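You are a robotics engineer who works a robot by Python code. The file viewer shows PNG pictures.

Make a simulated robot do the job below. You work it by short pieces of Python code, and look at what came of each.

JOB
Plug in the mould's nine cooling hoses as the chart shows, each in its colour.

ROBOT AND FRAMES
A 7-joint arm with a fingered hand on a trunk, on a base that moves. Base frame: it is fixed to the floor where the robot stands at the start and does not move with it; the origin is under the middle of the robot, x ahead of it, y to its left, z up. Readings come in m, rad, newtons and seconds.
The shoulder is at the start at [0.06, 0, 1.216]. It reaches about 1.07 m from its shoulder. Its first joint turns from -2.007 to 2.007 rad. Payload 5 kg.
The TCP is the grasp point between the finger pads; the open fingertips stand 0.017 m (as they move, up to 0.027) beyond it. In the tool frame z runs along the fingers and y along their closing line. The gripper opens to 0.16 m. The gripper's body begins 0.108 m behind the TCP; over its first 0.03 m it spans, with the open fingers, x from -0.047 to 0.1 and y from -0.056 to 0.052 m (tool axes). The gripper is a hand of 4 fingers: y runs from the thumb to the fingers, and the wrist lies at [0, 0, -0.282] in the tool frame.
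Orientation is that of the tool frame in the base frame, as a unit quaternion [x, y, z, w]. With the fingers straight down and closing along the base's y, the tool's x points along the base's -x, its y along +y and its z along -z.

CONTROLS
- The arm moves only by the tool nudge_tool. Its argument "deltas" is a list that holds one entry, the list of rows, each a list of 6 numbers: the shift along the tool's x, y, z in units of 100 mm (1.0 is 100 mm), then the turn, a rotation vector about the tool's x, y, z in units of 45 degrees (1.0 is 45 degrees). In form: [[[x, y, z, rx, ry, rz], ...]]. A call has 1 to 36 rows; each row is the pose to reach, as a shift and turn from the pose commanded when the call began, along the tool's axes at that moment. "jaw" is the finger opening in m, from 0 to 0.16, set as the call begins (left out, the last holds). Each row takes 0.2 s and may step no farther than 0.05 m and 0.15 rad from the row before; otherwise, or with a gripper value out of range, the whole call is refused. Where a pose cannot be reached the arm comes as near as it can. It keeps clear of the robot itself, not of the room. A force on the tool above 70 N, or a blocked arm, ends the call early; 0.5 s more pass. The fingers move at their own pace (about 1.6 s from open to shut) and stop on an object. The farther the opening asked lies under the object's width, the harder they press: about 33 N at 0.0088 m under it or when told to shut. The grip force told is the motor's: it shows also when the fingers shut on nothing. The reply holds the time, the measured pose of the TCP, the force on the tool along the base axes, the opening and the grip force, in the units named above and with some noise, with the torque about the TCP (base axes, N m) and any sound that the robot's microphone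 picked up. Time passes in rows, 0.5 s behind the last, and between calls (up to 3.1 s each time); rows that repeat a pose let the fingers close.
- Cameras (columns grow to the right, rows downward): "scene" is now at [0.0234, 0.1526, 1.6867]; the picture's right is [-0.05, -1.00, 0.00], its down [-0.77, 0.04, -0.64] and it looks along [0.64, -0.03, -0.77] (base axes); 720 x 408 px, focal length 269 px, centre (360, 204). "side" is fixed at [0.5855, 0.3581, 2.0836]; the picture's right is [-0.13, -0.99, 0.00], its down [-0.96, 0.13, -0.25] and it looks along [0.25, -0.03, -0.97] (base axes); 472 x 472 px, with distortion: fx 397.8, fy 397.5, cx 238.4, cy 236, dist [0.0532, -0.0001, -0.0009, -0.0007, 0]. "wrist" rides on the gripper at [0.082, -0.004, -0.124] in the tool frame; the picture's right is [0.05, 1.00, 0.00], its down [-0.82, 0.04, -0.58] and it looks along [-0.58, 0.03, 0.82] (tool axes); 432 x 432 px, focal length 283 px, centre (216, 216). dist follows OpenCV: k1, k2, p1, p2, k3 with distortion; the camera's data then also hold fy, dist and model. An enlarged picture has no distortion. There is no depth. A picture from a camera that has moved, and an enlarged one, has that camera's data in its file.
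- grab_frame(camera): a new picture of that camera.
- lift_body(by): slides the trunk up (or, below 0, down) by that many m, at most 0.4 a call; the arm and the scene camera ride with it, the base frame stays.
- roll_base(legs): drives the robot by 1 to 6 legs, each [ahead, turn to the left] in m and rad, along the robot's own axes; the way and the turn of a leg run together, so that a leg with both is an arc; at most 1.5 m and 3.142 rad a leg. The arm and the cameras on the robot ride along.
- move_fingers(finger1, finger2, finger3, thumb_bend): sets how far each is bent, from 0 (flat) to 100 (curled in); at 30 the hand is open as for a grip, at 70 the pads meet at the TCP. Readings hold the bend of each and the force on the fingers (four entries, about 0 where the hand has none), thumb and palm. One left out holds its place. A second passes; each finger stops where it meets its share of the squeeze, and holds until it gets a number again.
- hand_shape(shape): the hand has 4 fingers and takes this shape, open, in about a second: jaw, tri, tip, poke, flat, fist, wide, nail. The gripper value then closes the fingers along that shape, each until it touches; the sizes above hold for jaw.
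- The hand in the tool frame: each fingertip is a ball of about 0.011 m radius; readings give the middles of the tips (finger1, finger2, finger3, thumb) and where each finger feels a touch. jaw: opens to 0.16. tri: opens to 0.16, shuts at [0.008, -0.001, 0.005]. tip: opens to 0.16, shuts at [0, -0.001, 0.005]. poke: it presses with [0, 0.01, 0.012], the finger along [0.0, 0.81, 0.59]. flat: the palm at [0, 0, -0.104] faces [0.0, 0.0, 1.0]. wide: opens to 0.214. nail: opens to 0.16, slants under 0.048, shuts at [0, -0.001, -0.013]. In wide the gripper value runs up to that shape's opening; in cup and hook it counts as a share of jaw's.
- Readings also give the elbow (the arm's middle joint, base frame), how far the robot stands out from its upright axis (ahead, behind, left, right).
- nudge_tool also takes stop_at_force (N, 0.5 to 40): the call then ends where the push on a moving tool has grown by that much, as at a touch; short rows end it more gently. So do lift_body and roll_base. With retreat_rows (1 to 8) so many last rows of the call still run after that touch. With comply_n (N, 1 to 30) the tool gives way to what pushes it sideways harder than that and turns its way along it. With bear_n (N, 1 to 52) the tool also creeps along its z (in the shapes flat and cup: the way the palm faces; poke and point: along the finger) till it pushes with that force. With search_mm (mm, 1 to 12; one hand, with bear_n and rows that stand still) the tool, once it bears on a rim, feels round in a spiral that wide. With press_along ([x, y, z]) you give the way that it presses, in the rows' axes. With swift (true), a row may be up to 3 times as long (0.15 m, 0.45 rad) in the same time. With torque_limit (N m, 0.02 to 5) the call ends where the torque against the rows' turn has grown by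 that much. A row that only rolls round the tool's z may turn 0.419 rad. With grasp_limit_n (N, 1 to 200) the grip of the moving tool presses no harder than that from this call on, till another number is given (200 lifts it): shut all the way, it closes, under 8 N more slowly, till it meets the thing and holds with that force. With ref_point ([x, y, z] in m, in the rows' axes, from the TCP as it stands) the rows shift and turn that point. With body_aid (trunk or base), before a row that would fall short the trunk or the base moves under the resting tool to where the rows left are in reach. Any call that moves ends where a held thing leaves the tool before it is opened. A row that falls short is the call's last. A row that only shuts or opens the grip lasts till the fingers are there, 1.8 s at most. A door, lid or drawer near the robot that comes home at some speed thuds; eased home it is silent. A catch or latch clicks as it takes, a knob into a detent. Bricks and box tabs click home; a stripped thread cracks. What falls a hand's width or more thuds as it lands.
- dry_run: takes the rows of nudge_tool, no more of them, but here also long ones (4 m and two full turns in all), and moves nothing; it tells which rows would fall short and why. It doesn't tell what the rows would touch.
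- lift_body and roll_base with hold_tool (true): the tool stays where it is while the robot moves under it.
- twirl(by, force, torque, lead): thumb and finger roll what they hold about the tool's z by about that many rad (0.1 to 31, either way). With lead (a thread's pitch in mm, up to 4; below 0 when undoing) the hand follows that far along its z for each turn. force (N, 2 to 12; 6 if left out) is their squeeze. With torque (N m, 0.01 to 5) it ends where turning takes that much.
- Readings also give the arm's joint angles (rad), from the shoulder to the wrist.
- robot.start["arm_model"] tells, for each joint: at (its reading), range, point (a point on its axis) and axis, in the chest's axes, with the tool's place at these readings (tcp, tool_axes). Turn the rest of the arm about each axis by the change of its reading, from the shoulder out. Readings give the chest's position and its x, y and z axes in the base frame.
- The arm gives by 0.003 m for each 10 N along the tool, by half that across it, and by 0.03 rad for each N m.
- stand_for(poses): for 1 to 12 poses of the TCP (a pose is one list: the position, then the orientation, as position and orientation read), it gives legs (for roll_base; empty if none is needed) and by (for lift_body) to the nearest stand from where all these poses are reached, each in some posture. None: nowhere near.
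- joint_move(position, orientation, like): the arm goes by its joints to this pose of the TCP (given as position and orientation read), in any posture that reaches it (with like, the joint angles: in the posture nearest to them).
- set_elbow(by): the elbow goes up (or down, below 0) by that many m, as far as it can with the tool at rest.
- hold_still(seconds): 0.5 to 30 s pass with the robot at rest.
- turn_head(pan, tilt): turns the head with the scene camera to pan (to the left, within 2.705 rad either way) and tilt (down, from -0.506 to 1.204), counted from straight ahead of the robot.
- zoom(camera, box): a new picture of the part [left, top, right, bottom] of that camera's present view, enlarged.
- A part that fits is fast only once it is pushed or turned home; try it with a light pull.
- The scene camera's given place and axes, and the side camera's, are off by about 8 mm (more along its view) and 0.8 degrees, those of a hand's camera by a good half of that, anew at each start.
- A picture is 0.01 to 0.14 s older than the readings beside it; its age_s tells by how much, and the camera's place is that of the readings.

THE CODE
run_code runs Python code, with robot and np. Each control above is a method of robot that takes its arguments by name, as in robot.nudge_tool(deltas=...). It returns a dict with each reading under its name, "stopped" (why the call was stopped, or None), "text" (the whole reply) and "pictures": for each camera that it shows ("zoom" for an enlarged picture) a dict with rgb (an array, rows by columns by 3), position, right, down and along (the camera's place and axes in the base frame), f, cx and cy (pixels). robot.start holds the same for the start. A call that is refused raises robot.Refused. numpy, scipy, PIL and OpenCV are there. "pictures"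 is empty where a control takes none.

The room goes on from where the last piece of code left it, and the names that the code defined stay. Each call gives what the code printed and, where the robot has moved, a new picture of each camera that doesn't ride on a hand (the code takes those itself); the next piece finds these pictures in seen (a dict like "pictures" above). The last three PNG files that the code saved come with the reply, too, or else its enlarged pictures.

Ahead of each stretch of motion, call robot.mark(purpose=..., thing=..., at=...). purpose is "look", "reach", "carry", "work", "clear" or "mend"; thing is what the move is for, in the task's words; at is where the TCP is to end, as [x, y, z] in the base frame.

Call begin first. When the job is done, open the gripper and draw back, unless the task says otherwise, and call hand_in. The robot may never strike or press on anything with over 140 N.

Request:
begin()

```text
The code runs in /workdir/runs/start0.
time: 0.0
position: [0.3748, 0.2978, 1.2918]
orientation: [0.0, 1.0, 0.0, 0.001]
force: [-0.1, 0.4, -0.8]
wrist_torque: [0.02, 0.0, -0.01]
finger_gap: 0.16
grasp_force: 0.0
shape: jaw
bend: [30.0, 30.0, 30.0, 30.0]
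finger forces: [0.0, 0.0, 0.1, 0.0, 0.0, 0.0]
fingertips: [[0.0302, 0.0902, 0.0069], [0.0003, 0.0897, 0.0069], [-0.0302, 0.0904, 0.0063], [0.0002, -0.0912, 0.0035]]
joint angles: [-0.017, -0.003, 0.735, 1.747, -0.504, 1.674, -1.325]
elbow: [0.0874, 0.0255, 1.6019]
trunk travel left (down, up): [-0.825, 0.165]
robot x, y, heading: [0.0026, -0.0018, -0.003]
stands out: [0.431, 0.302, 0.399, 0.345]
chest position: [0.0004, -0.0002, 1.2163]
chest axes: [[1.0, 0.0, 0.0], [0.0, 1.0, -0.0001], [0.0, 0.0001, 1.0]]
head pan, tilt: [-0.051, 0.876]
at 0 s; pictures: scene, side
```

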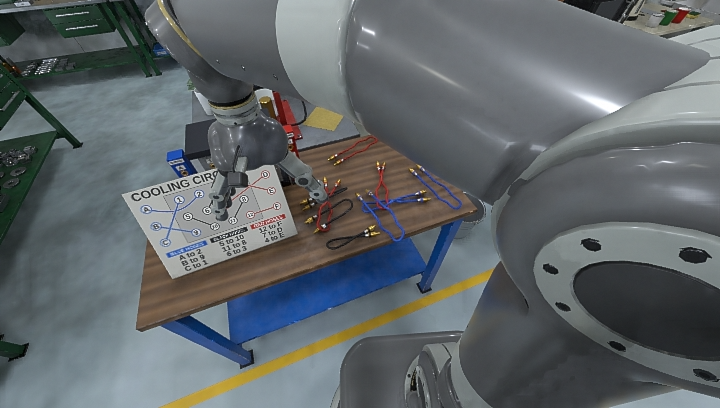

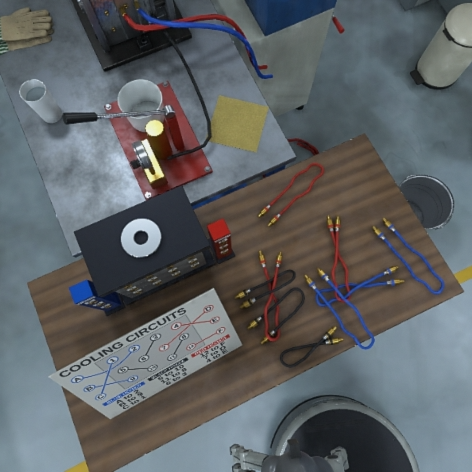

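```python
from PIL import Image
import cv2, json
print({k:v for k,v in robot.start.items() if k not in('pictures','text')})
def sv(p,name,scale=1):
    im=Image.fromarray(p['rgb'])
    if scale!=1: im=im.resize((int(im.width*scale),int(im.height*scale)),Image.LANCZOS)
    im.save(name)
def zm(cam,box,name=None):
    r=robot.zoom(camera=cam,box=box)
    p=r['pictures']['zoom']
    if name: sv(p,name)
    return p
p=zm('side',[40,280,250,430],'a.png')
print({k:v for k,v in p.items() if k!='rgb'},p['rgb'].shape)
p=zm('side',[60,180,250,330],'b.png')
p=zm('side',[225,150,455,380],'c.png')
```

```text
{'stopped': None, 'time': 0.0, 'position': [0.3748, 0.2978, 1.2918], 'orientation': [0.0, 1.0, 0.0, 0.001], 'force': [-0.1, 0.4, -0.8], 'wrist_torque': [0.02, 0.0, -0.01], 'finger_gap': 0.16, 'grasp_force': 0.0, 'shape': 'jaw', 'bend': [30.0, 30.0, 30.0, 30.0], 'finger forces': [0.0, 0.0, 0.1, 0.0, 0.0, 0.0], 'fingertips': [[0.0302, 0.0902, 0.0069], [0.0003, 0.0897, 0.0069], [-0.0302, 0.0904, 0.0063], [0.0002, -0.0912, 0.0035]], 'joint angles': [-0.017, -0.003, 0.735, 1.747, -0.504, 1.674, -1.325], 'elbow': [0.0874, 0.0255, 1.6019], 'trunk travel left (down, up)': [-0.825, 0.165], 'robot x, y, heading': [0.0026, -0.0018, -0.003], 'stands out': [0.431, 0.302, 0.399, 0.345], 'chest position': [0.0004, -0.0002, 1.2163], 'chest axes': [[1.0, 0.0, 0.0], [0.0, 1.0, -0.0001], [0.0, 0.0001, 1.0]], 'head pan, tilt': [-0.051, 0.876], 'arm_model': {'at': [-0.01798, -0.00367, 0.73513, 1.7476, -0.50388, 1.67395, -1.32418], 'range': [[-1.95477, 1.95477], [-0.31416, 2.70526], [-2.56563, 2.56563], [0.03491, 2.56563], [-2.86234, 2.86234], [-2.86234, 2.86234], [-3.00197, 3.00197]], 'point': [[0.06, -0.0002, -0.0999], [0.06, -0.0002, 0.0001], [0.0595, -0.0002, 0.1161], [0.0874, 0.0268, 0.3871], [0.1827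, 0.1162, 0.4042], [0.3749, 0.2962, 0.358], [0.3749, 0.2962, 0.288]], 'axis': [[0.0, 0.0001, -1.0], [-0.018, 0.9998, 0.0001], [-0.0038, -0.0002, 1.0], [-0.684, 0.7295, -0.0024], [0.7188, 0.6734, -0.1731], [-0.2112, 0.8397, -0.5002], [-0.0001, -0.0001, -1.0]], 'slides': [False, False, False, False, False, False, False], 'tcp': [0.3748, 0.2962, 0.0762], 'tool_axes': [[-1.0, 0.0002, 0.0001], [0.0002, 1.0, -0.0001], [-0.0001, -0.0001, -1.0]]}}
{'position': array([0.5855, 0.3581, 2.0836]), 'right': array([-0.1294, -0.9916,  0.    ]), 'down': array([-0.9591,  0.1252, -0.2539]), 'along': array([ 0.2518, -0.0329, -0.9672]), 'f': 906.0, 'cx': 445.4, 'cy': -32.2, 'age_s': 0.044} (472, 472, 3)
at 0 s; pictures: a.png, b.png, c.png
```

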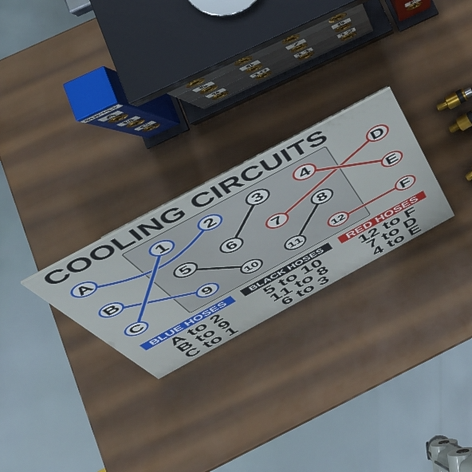

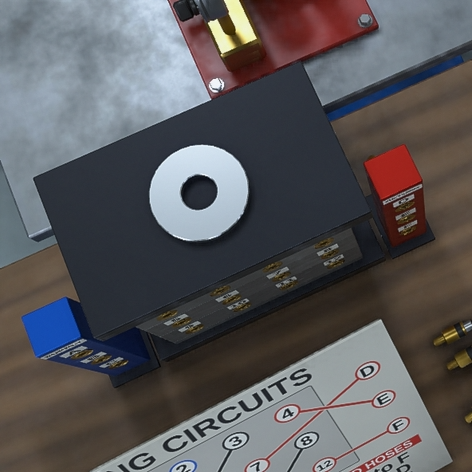

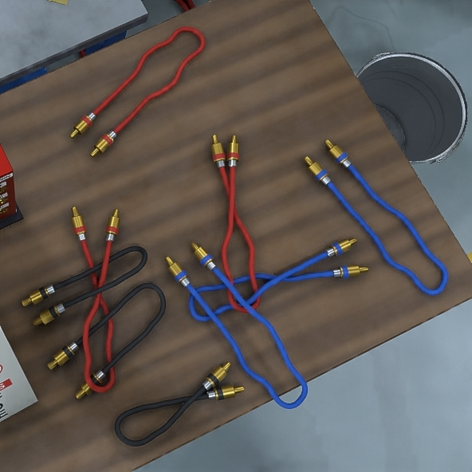

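```python
p=zm('side',[95,335,215,425]); sv(p,'a.png',2)
p=zm('side',[110,230,235,300]); sv(p,'b.png',2)
p=zm('scene',[110,130,330,290]); sv(p,'c.png',1.5); print(p['rgb'].shape)
```

```text
(408, 720, 3)
at 0 s; pictures: a.png, b.png, c.png
```

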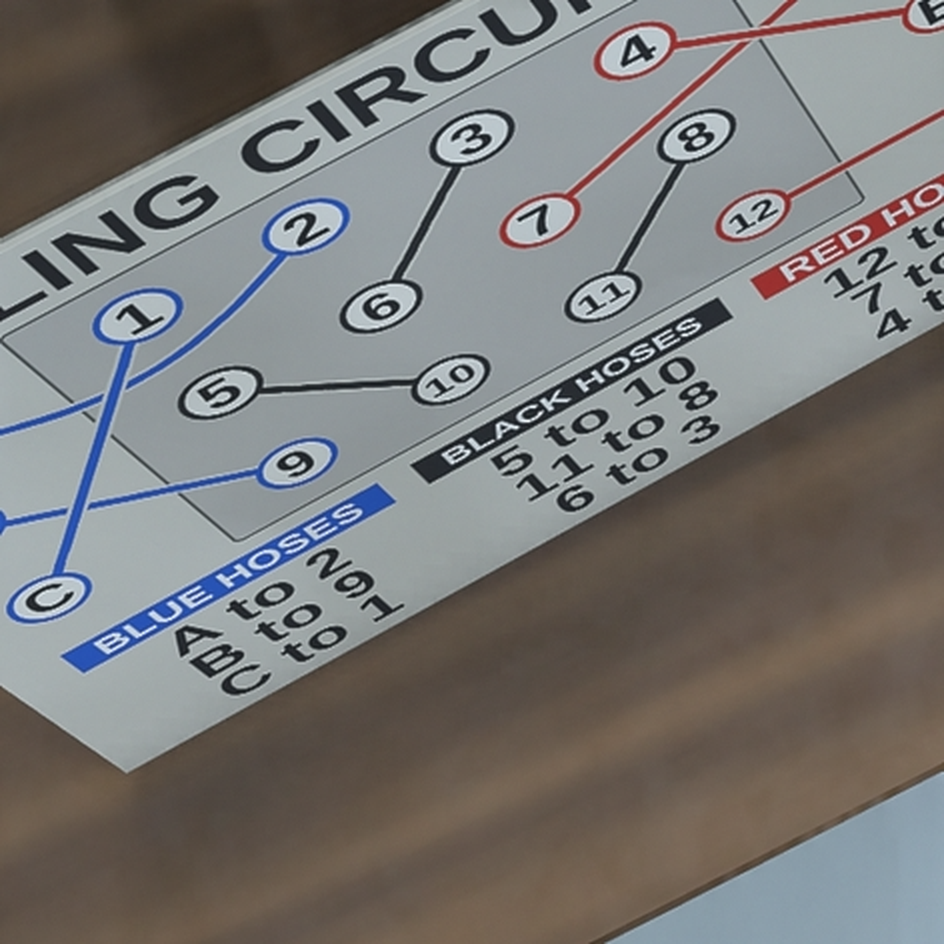

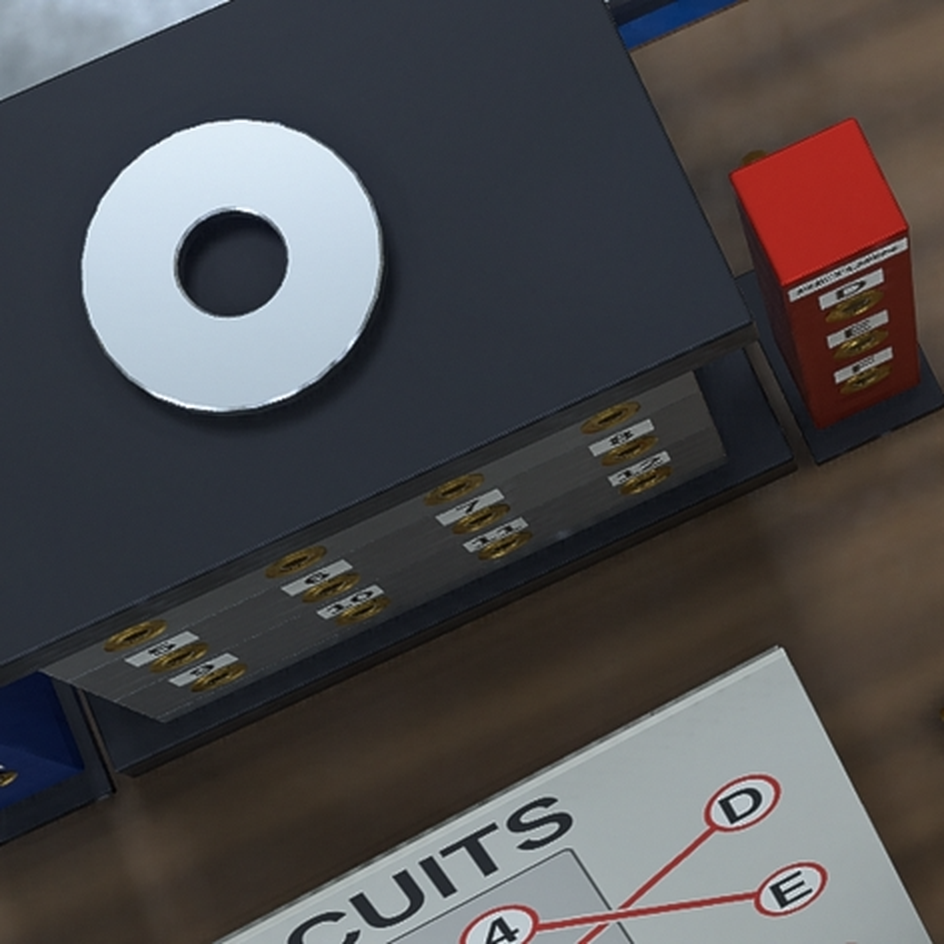

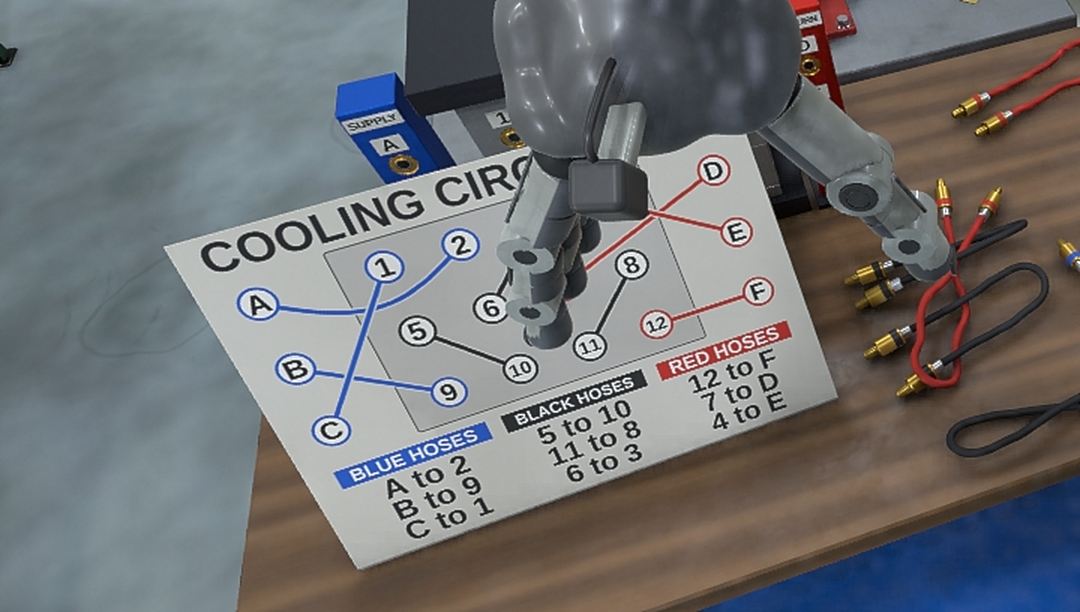

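```python
p=zm('side',[228,245,318,350]); sv(p,'a.png',2)
p=zm('side',[298,255,408,355]); sv(p,'b.png',2)
p=zm('scene',[290,125,480,260]); sv(p,'c.png',1.5); print(p['rgb'].shape)
```

```text
(408, 720, 3)
at 0 s; pictures: a.png, b.png, c.png
```

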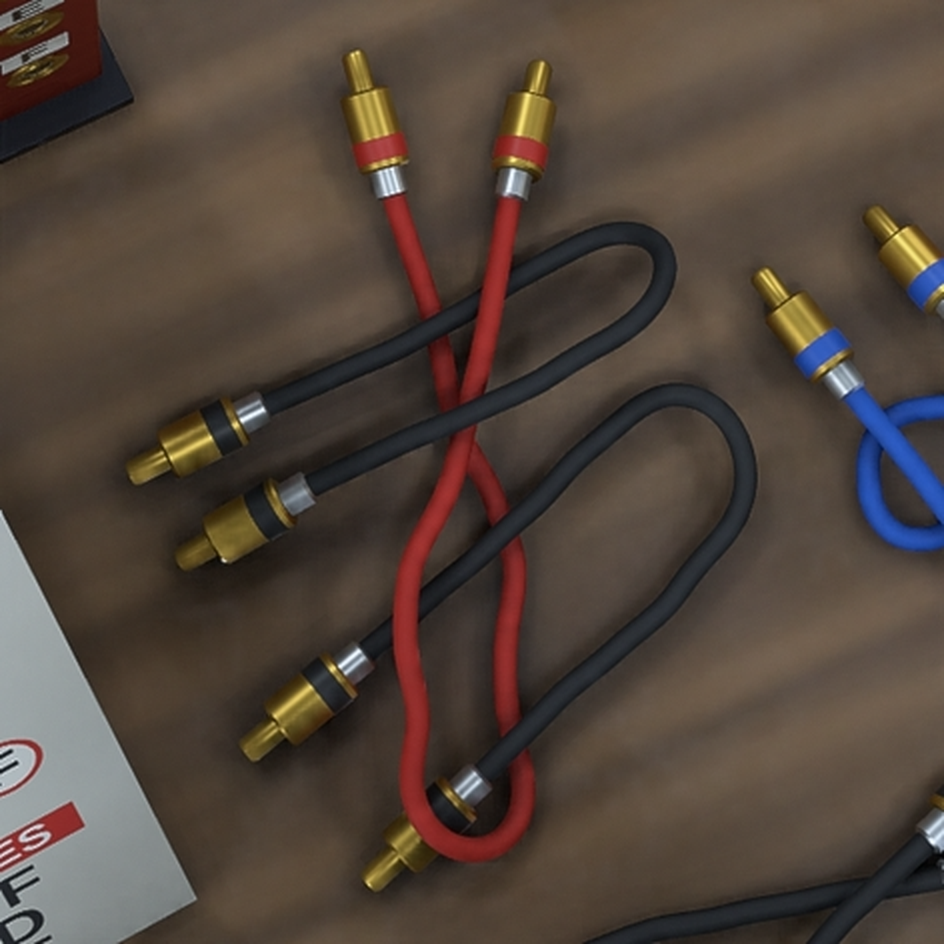

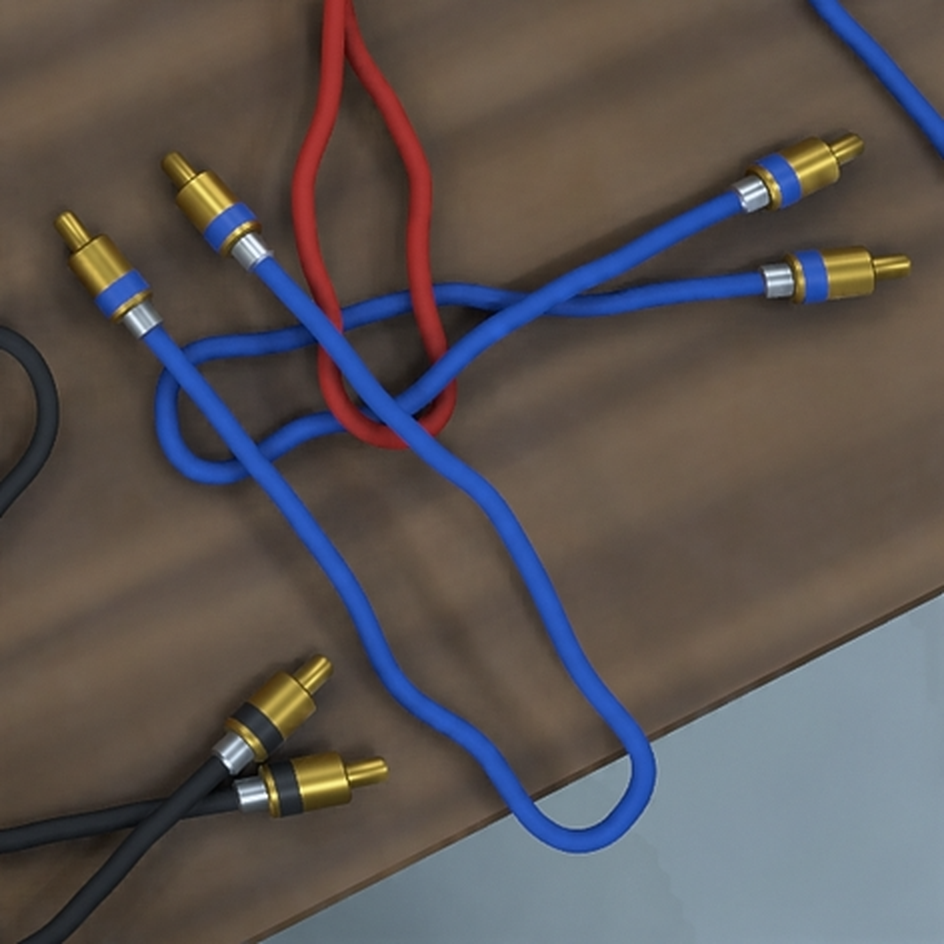

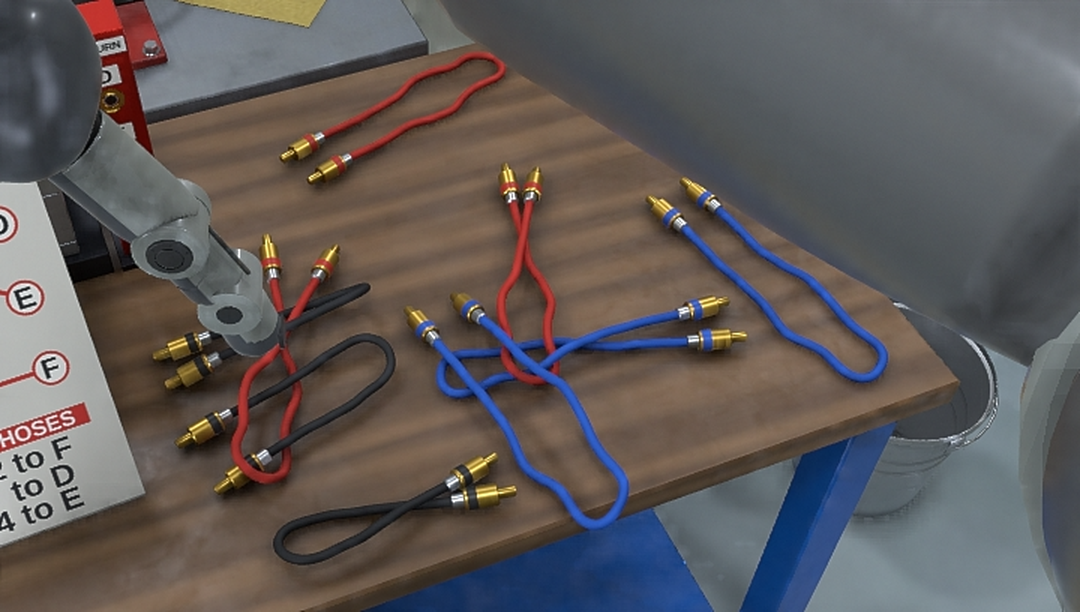

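```python
def ray(p,u,v):
    d=p['along']+p['right']*(u-p['cx'])/p['f']+p['down']*(v-p['cy'])/p['f']
    return np.array(p['position']),d/np.linalg.norm(d)
def tri(rays):
    A=np.zeros((3,3));b=np.zeros(3)
    for o,d in rays:
        M=np.eye(3)-np.outer(d,d);A+=M;b+=M@o
    x=np.linalg.solve(A,b)
    return x,[float(np.linalg.norm(np.cross(x-o,d))) for o,d in rays]
def proj(p,X):
    X=np.asarray(X)-p['position']
    z=X@p['along']
    return np.stack([p['cx']+p['f']*(X@p['right'])/z,p['cy']+p['f']*(X@p['down'])/z],-1)
def onz(p,u,v,z):
    o,d=ray(p,u,v);return o+d*(z-o[2])/d[2]
np.set_printoptions(precision=4,suppress=True,linewidth=160)
S1=zm('side',[40,280,250,430]); C1=zm('scene',[110,130,330,290])
S2=zm('side',[225,150,455,380]); C2=zm('scene',[290,125,480,260])
S3=zm('side',[60,180,250,330])
for nm,a,b in [('chTL',(22,281),(165,246)),('chTR',(388,87),(745,135)),('chBL',(160,378),(358,569)),('chBR',(454,215),(837,398)),('blueTL',(64,84),(337,85)),('blueTR',(105,67),(394,72)),('blueFL',(81,120),(336,118)),('blueFR',(118,104),(402,103))]:
    print(nm,tri([ray(S1,*a),ray(C1,b[0]/1.5,b[1]/1.5)]))
for nm,a,b in [('r1',(72,136),(281,159)),('r2',(92,155),(309,181)),('r3',(215,135),(505,164)),('b',(307,157),(648,197)),('b',(367,269),(746,336)),('k',(243,389),(515,490)),('k',(49,367),(177,444)),('r',(74,207),(266,234))]:
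    print(nm,tri([ray(S2,*a),ray(C2,b[0]/1.5,b[1]/1.5)]))
sv(robot.start['pictures']['scene'],'a.png',2); sv(robot.start['pictures']['side'],'b.png',2)
r=robot.grab_frame(camera='wrist'); sv(r['pictures']['wrist'],'c.png',2); print({k:v for k,v in r['pictures']['wrist'].items() if k!='rgb'})
```

```text
chTL (array([0.5659, 0.7943, 1.1199]), [0.0036863869074234045, 0.0036863869074230684])
chTR (array([0.7199, 0.407 , 1.0729]), [0.002166395249142043, 0.0021663952491418116])
chBL (array([0.4253, 0.7377, 0.8644]), [0.0009580945942375549, 0.0009580945942378119])
chBR (array([0.5723, 0.3491, 0.8724]), [0.0005379567301869013, 0.0005379567301869489])
blueTL (array([0.762 , 0.7531, 1.1091]), [0.00482046133643809, 0.0048204613364381905])
blueTR (array([0.7743, 0.7078, 1.1117]), [0.0048366286765580534, 0.004836628676558054])
blueFL (array([0.7209, 0.7377, 1.1068]), [0.0057162227868609245, 0.005716222786861048])
blueFR (array([0.7349, 0.6928, 1.1084]), [0.0008496883262602516, 0.0008496883262599946])
r1 (array([0.9512, 0.247 , 0.8889]), [0.002144654717612182, 0.002144654717612254])
r2 (array([0.9179, 0.2202, 0.8883]), [0.0010971146046182662, 0.0010971146046181268])
r3 (array([0.9229, 0.0304, 0.8967]), [8.926315024465202e-05, 8.926315024459765e-05])
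b (array([ 0.8713, -0.1012,  0.8949]), [0.00013227273965596477, 0.0001322727396559776])
b (array([ 0.6938, -0.1542,  0.8938]), [0.0020050009912484204, 0.002005000991248295])
k (array([0.5506, 0.0576, 0.8881]), [0.0011421694614638142, 0.0011421694614638924])
k (array([0.6161, 0.326 , 0.8782]), [6.881780557319901e-06, 6.88178055738255e-06])
r (array([0.8402, 0.2589, 0.8944]), [0.0006763048283437228, 0.0006763048283436111])
{'position': array([0.2936, 0.2927, 1.4166]), 'right': array([-0.052 ,  0.9987, -0.0004]), 'down': array([0.8157, 0.0428, 0.577 ]), 'along': array([ 0.5762,  0.0296, -0.8168]), 'f': 282.6, 'cx': 216.0, 'cy': 216.0, 'age_s': 0.046}
at 0 s; pictures: a.png, b.png, c.png
```

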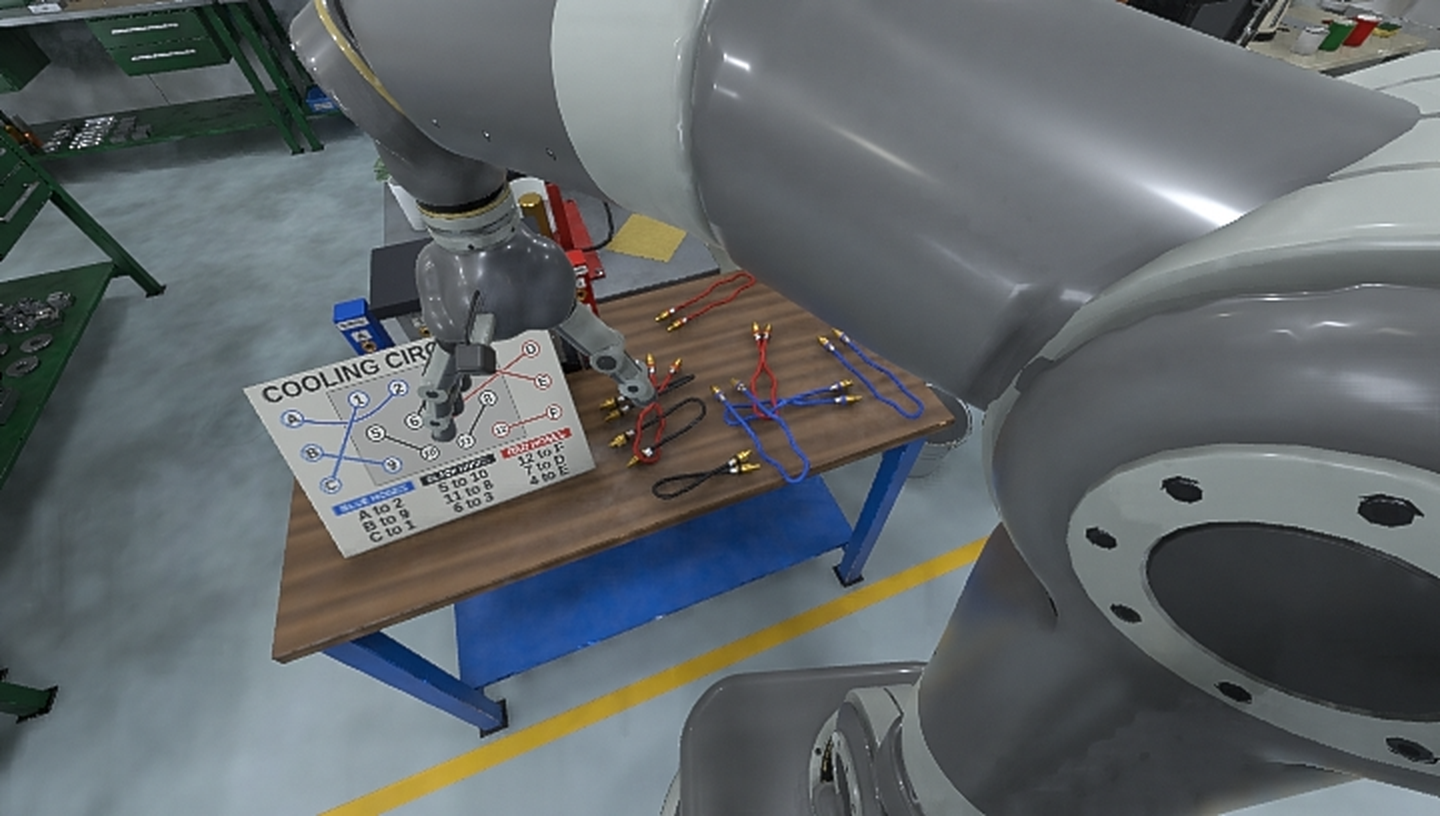

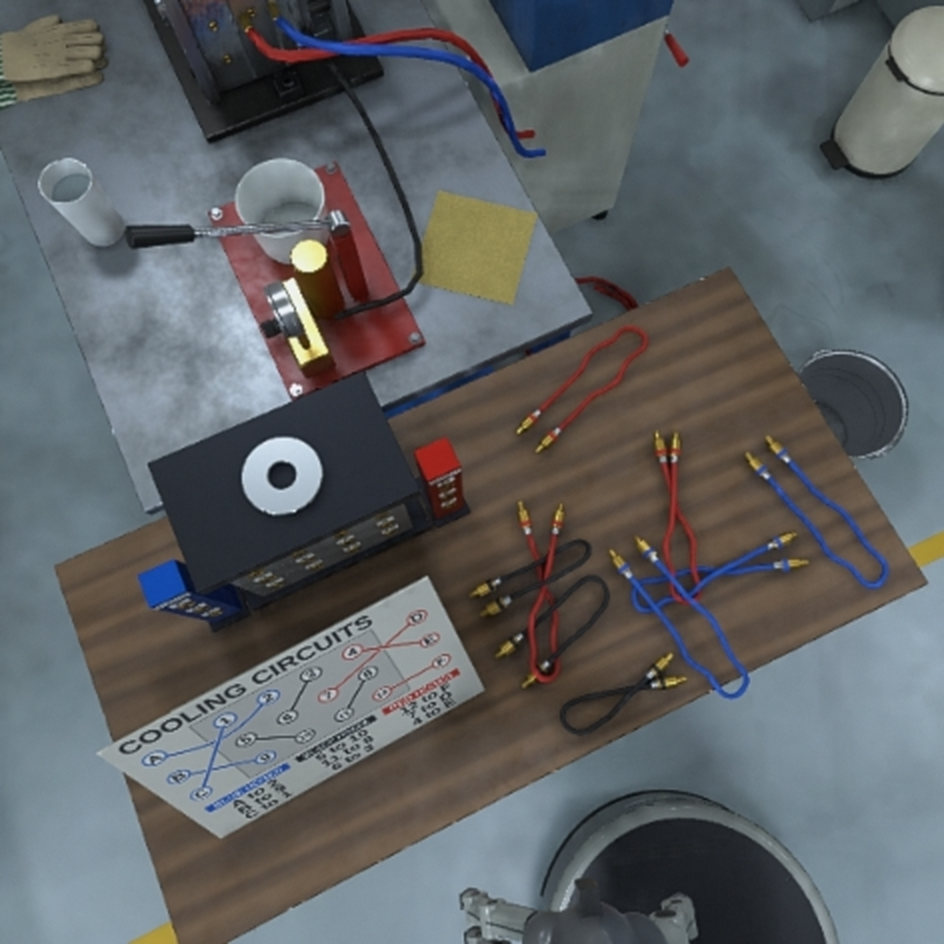

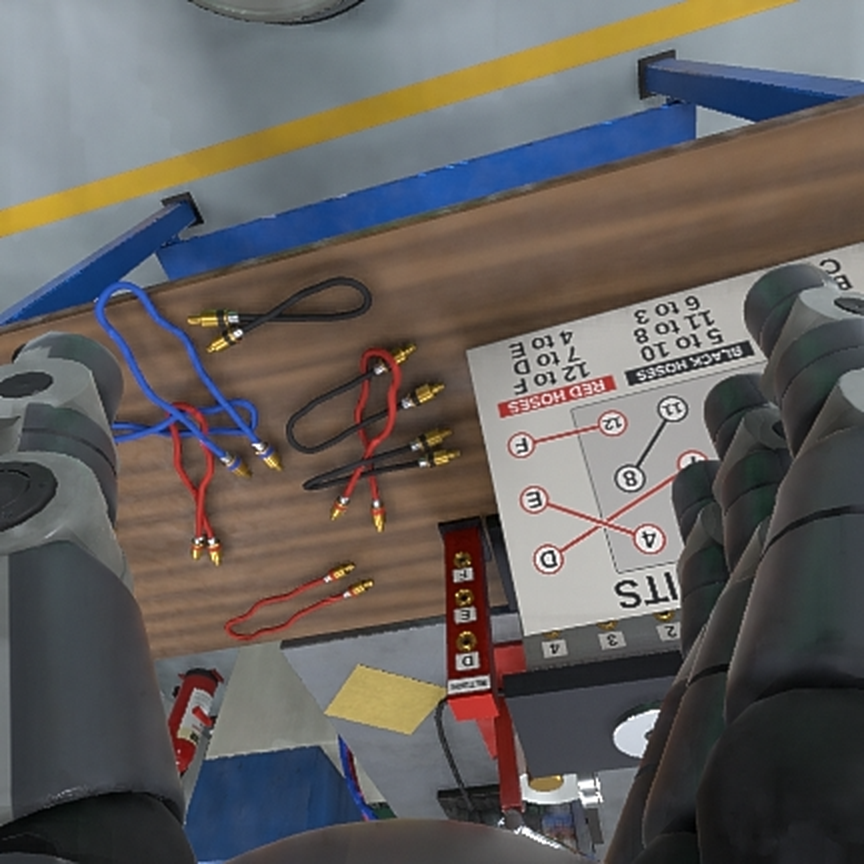

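```python
W1=zm('wrist',[210,250,350,390]); sv(W1,'a.png',2)
S4=zm('side',[170,205,250,295]); sv(S4,'b.png',2)
W2=zm('wrist',[130,160,250,280]); sv(W2,'c.png',2)
```

```text
at 0 s; pictures: a.png, b.png, c.png
```

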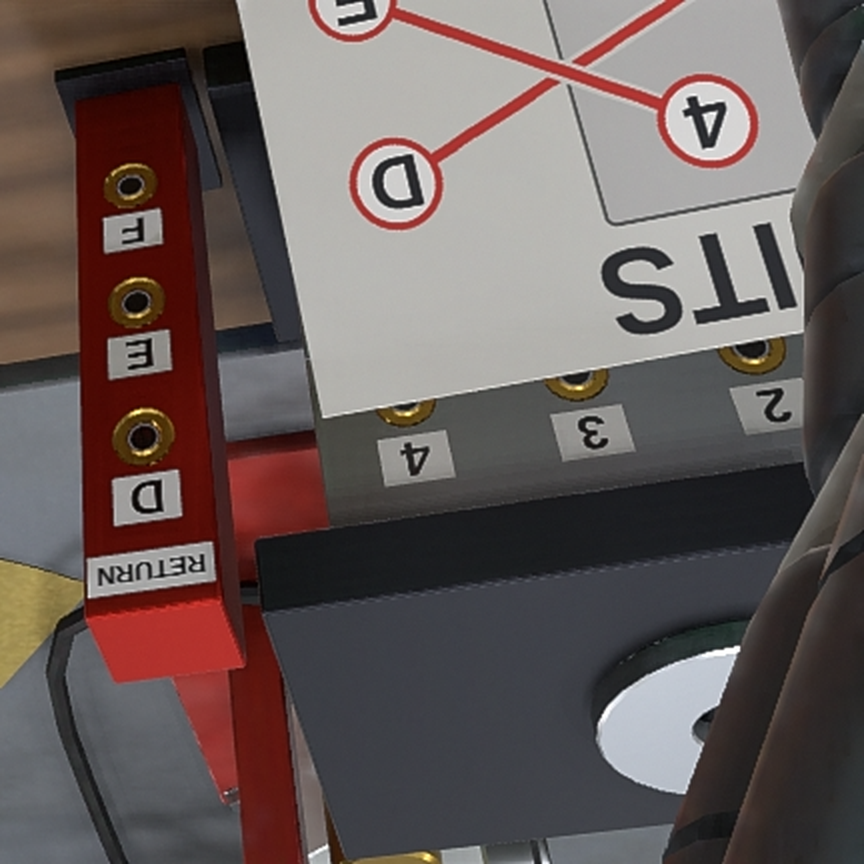

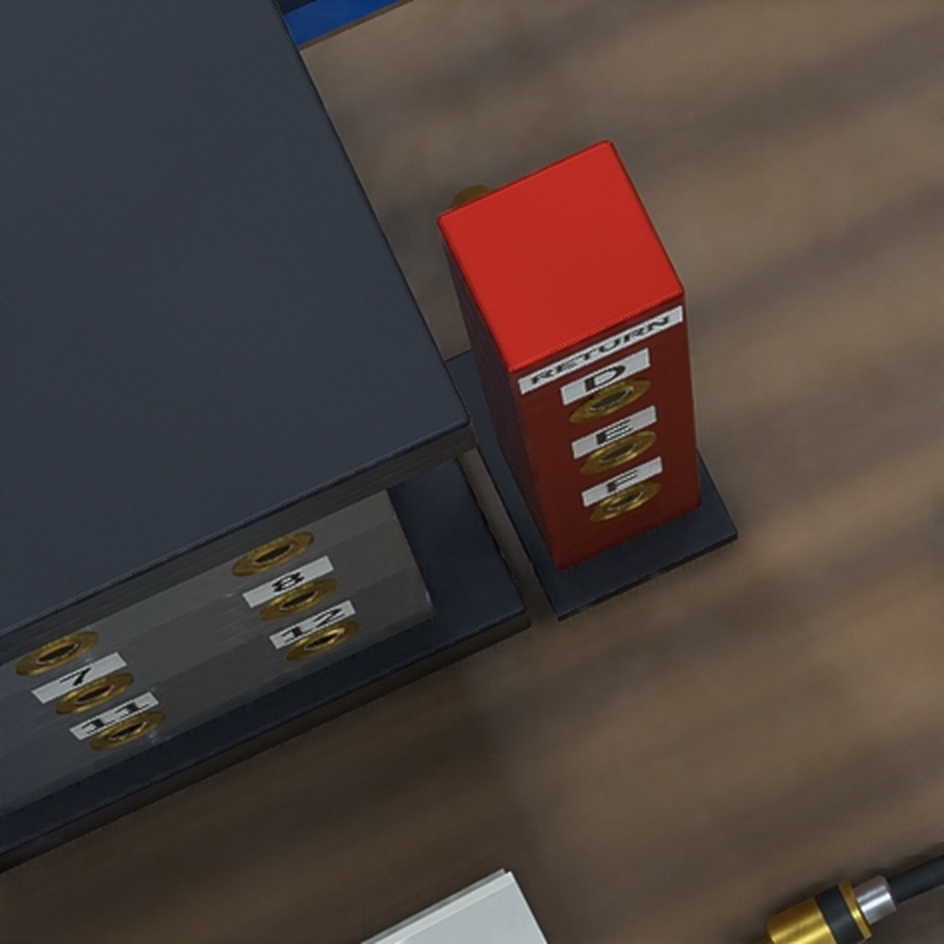

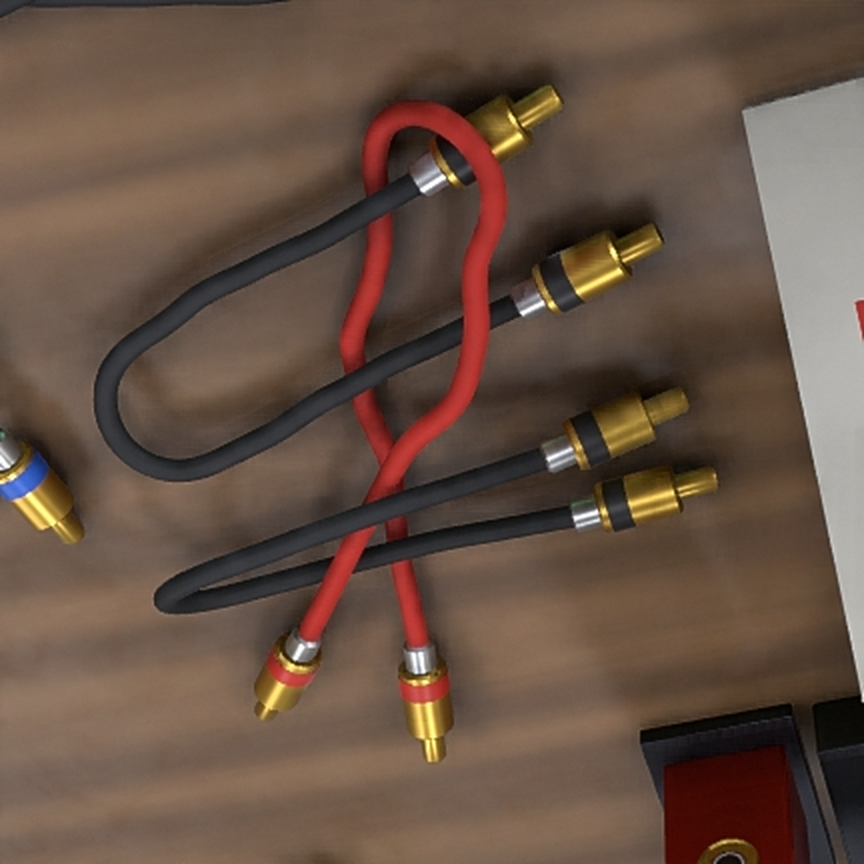

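```python
for nm,a,b in [('D',(610,400),(143,437)),('E',(617,452),(136,303)),('F',(625,501),(130,186)),('4',(272,554),(405,400)),('3',(57,653),(577,376)),('chTR',(511,876),(323,417)),('redtopFR',(684,294),(88,615)),('redtopFL',(510,372),(221,598)),('redtopBR',(609,141),(108,683)),('redtopBL',(438,216),(244,665)),('plateTop',(472,424),(263,612)),('plateBot',(474,447),(256,541)),('redbaseFR',(737,533),(57,84)),('redbaseFL',(556,611),(185,60))]:
    print(nm,tri([ray(S4,a[0]/2-.25,a[1]/2-.25),ray(W1,b[0]/2-.25,b[1]/2-.25)]))
S5=zm('side',[228,245,318,350])
for nm,a,b in [('r1',(354,52),(435,760)),('r2',(541,62),(263,717)),('k1',(131,472),(717,478)),('k2',(180,559),(687,401)),('k3',(246,749),(662,235)),('k4',(368,884),(561,97)),('chBR',(196,900),(744,110)),
   ('r1f',(393,196),(416,645)),('r2f',(510,198),(306,636)),('k1f',(268,405),(572,517)),('k2f',(312,486),(543,460)),('k3f',(368,654),(515,304)),('k4f',(484,775),(416,183))]:
    print(nm,tri([ray(S5,a[0]/2-.25,a[1]/2-.25),ray(W2,b[0]/2-.25,b[1]/2-.25)]))
print(S5['f'],W2['f'])
```

```text
D (array([0.8441, 0.3626, 1.037 ]), [0.0032849631391481085, 0.0032849631391480534])
E (array([0.844 , 0.3628, 0.9778]), [0.003350040032367667, 0.003350040032367718])
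F (array([0.8432, 0.3628, 0.9189]), [0.0032318858189394105, 0.003231885818939537])
4 (array([0.8151, 0.4528, 1.0386]), [0.003535024823017727, 0.0035350248230176665])
3 (array([0.7967, 0.5093, 1.0399]), [0.003474226117831663, 0.0034742261178317157])
chTR (array([0.7149, 0.3982, 1.1176]), [0.003380122471641682, 0.003380122471641687])
redtopFR (array([0.8526, 0.3414, 1.0995]), [0.002862291914921533, 0.0028622919149216067])
redtopFL (array([0.8387, 0.3851, 1.1002]), [0.0035613496829123353, 0.0035613496829123518])
redtopBR (array([0.8938, 0.3531, 1.1004]), [0.00472214836148968, 0.004722148361489564])
redtopBL (array([0.8803, 0.398 , 1.1   ]), [0.003745737463073976, 0.0037457374630739406])
plateTop (array([0.8238, 0.3955, 1.1131]), [0.0032584437180676906, 0.0032584437180676372])
plateBot (array([0.8241, 0.3962, 1.0884]), [0.003697841271529067, 0.0036978412715289936])
redbaseFR (array([0.8413, 0.332 , 0.8632]), [0.0024471301264234403, 0.002447130126423383])
redbaseFL (array([0.8254, 0.3878, 0.8613]), [0.003069403141805965, 0.003069403141806047])
r1 (array([0.8455, 0.2543, 0.8706]), [0.002460081512858796, 0.0024600815128588503])
r2 (array([0.8352, 0.1894, 0.862 ]), [0.0025140073516842026, 0.0025140073516841392])
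k1 (array([0.7132, 0.3497, 0.8628]), [0.002069569199965681, 0.0020695691999657907])
k2 (array([0.6823, 0.3371, 0.8619]), [0.0019745844114267726, 0.0019745844114268363])
k3 (array([0.6176, 0.3241, 0.8642]), [0.0014833019878773232, 0.0014833019878772084])
k4 (array([0.5695, 0.2906, 0.8679]), [0.0013116769199154653, 0.0013116769199154148])
chBR (array([0.5721, 0.3464, 0.8653]), [0.0020032222196106108, 0.0020032222196106424])
r1f (array([0.795 , 0.2472, 0.863 ]), [0.00283260392764303, 0.0028326039276430777])
r2f (array([0.7881, 0.2081, 0.8683]), [0.002664324970634791, 0.0026643249706347224])
k1f (array([0.7289, 0.3008, 0.8679]), [0.002107790044140376, 0.0021077900441404834])
k2f (array([0.6993, 0.2902, 0.8755]), [0.002149495578553501, 0.0021494955785534295])
k3f (array([0.6426, 0.2793, 0.869 ]), [0.002047511532734058, 0.002047511532733945])
k4f (array([0.5988, 0.2478, 0.872 ]), [0.0015344105314484989, 0.0015344105314484657])
1793.6 1017.4
at 0 s; pictures: 020_zoom.png
```

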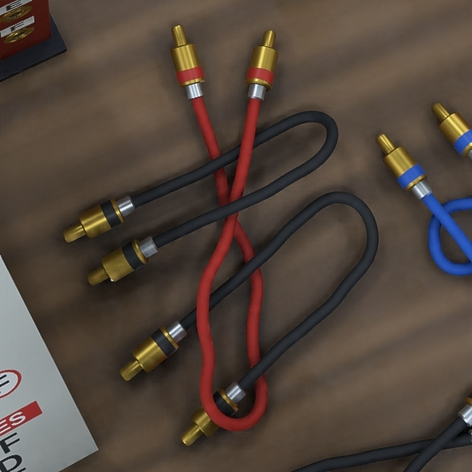

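```python
SF=zm('side',[0,0,472,472]); sv(SF,'a.png',2)
print({k:v for k,v in SF.items() if k!='rgb'})
SL=zm('side',[20,250,140,400]); sv(SL,'b.png',2)
WF=zm('wrist',[215,100,432,317]); sv(WF,'c.png',2)
```

```text
{'position': array([0.5855, 0.3581, 2.0836]), 'right': array([-0.1294, -0.9916,  0.    ]), 'down': array([-0.9591,  0.1252, -0.2539]), 'along': array([ 0.2518, -0.0329, -0.9672]), 'f': 404.7, 'cx': 238.0, 'cy': 235.6, 'age_s': 0.044}
at 0 s; pictures: a.png, b.png, c.png
```

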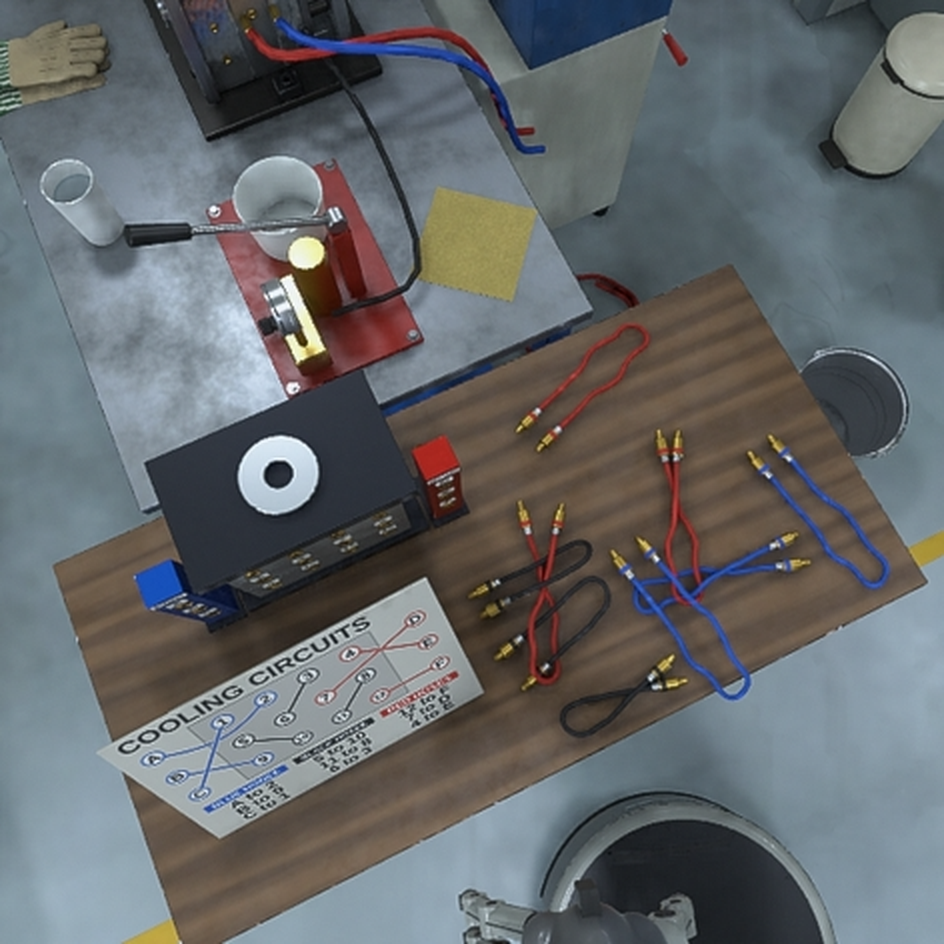

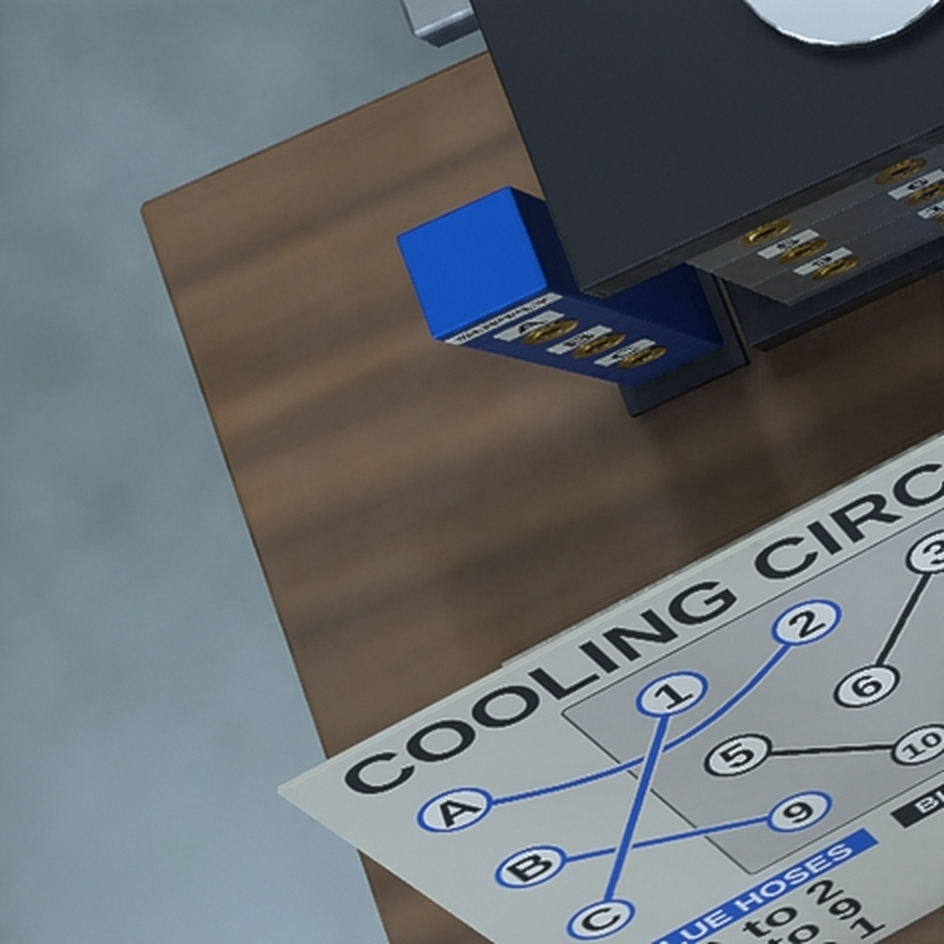

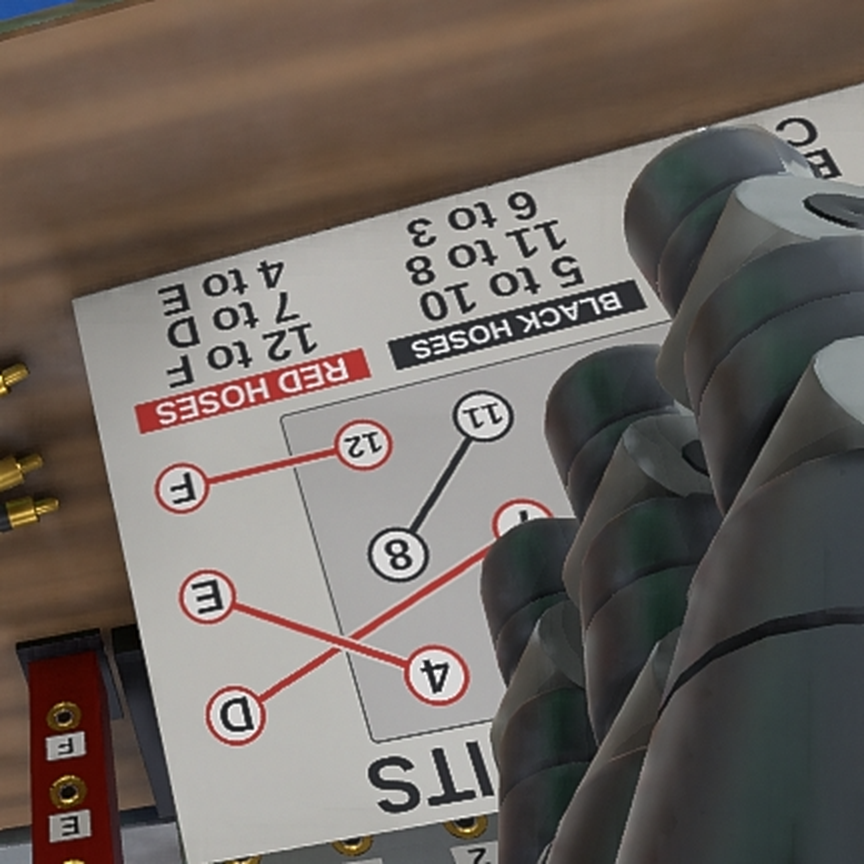

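```python
ZT=0.855
h=lambda u,v:(u/2-.25,v/2-.25)
cs=[onz(SF,*h(*a),ZT) for a in [(53,565),(731,264),(927,580),(180,944),(222,944)]]
for c in cs: print(c)
for a,b in [(0,1),(4,2),(1,2),(0,3)]:
    d=cs[a]-cs[b]; print(np.degrees(np.arctan2(d[1],d[0])),np.linalg.norm(d))
TH=np.radians(18.0)
N=np.array([np.cos(TH),np.sin(TH),0]);L=np.array([-np.sin(TH),np.cos(TH),0]);Z=np.array([0,0,1.])
nl=lambda p:np.array([p@N,p@L,p[2]])
for c in cs: print(nl(c))
print('sliver',nl(onz(SL,*h(503,664),ZT+.003)),nl(onz(SL,*h(700,570),ZT+.003)))
print('chart',nl(onz(SL,*h(279,790),1.118)),nl(onz(S1,388,87,1.118)),nl(onz(S1,160,378,.862)),nl(onz(S1,454,215,.862)))
def onpl(p,u,v,n,c):
    o,d=ray(p,u,v);return o+d*(c-o@n)/(d@n)
for nm,a in [('A',(552,331)),('B',(598,345)),('C',(642,356)),('1',(765,233)),('5',(802,250)),('9',(835,266)),('2',(900,171))]:
    print(nm,[nl(onz(SL,*h(*a),z)) for z in ([1.038] if nm in 'A12' else [.978] if nm in 'B5' else [.919])])
for nm,p in [('D',[0.8441, 0.3626, 1.037 ]),('4',[0.8151, 0.4528, 1.0386]),('3',[0.7967, 0.5093, 1.0399])]: print(nm,nl(np.array(p)))
```

```text
[0.8431 0.975  0.855 ]
[ 1.2082 -0.1551  0.855 ]
[ 0.6486 -0.339   0.855 ]
[0.2986 0.8025 0.855 ]
[0.2912 0.7458 0.855 ]
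107.90429725185669 1.1876735248323345
108.23664824393143 1.142145541816197
18.188598679056906 0.5890474124182287
17.58432625353667 0.5712114074078035
[1.1032 0.6668 0.855 ]
[ 1.1012 -0.5209  0.855 ]
[ 0.5121 -0.5228  0.855 ]
[0.532  0.6709 0.855 ]
[0.5074 0.6193 0.855 ]
sliver [0.8237 0.58   0.858 ] [0.8239 0.4822 0.858 ]
chart [0.7841 0.5789 1.118 ] [0.8041 0.1623 1.118 ] [0.6327 0.57   0.862 ] [0.6521 0.1546 0.862 ]
A [array([0.9156, 0.4554, 1.038 ])]
B [array([0.9157, 0.4565, 0.978 ])]
C [array([0.9156, 0.456 , 0.919 ])]
1 [array([0.9156, 0.3619, 1.038 ])]
5 [array([0.916 , 0.3617, 0.978 ])]
9 [array([0.9159, 0.3615, 0.919 ])]
2 [array([0.9156, 0.3018, 1.038 ])]
D [0.9148 0.084  1.037 ]
4 [0.9151 0.1788 1.0386]
3 [0.9151 0.2382 1.0399]
at 0 s; pictures: none, as the robot has not moved
```

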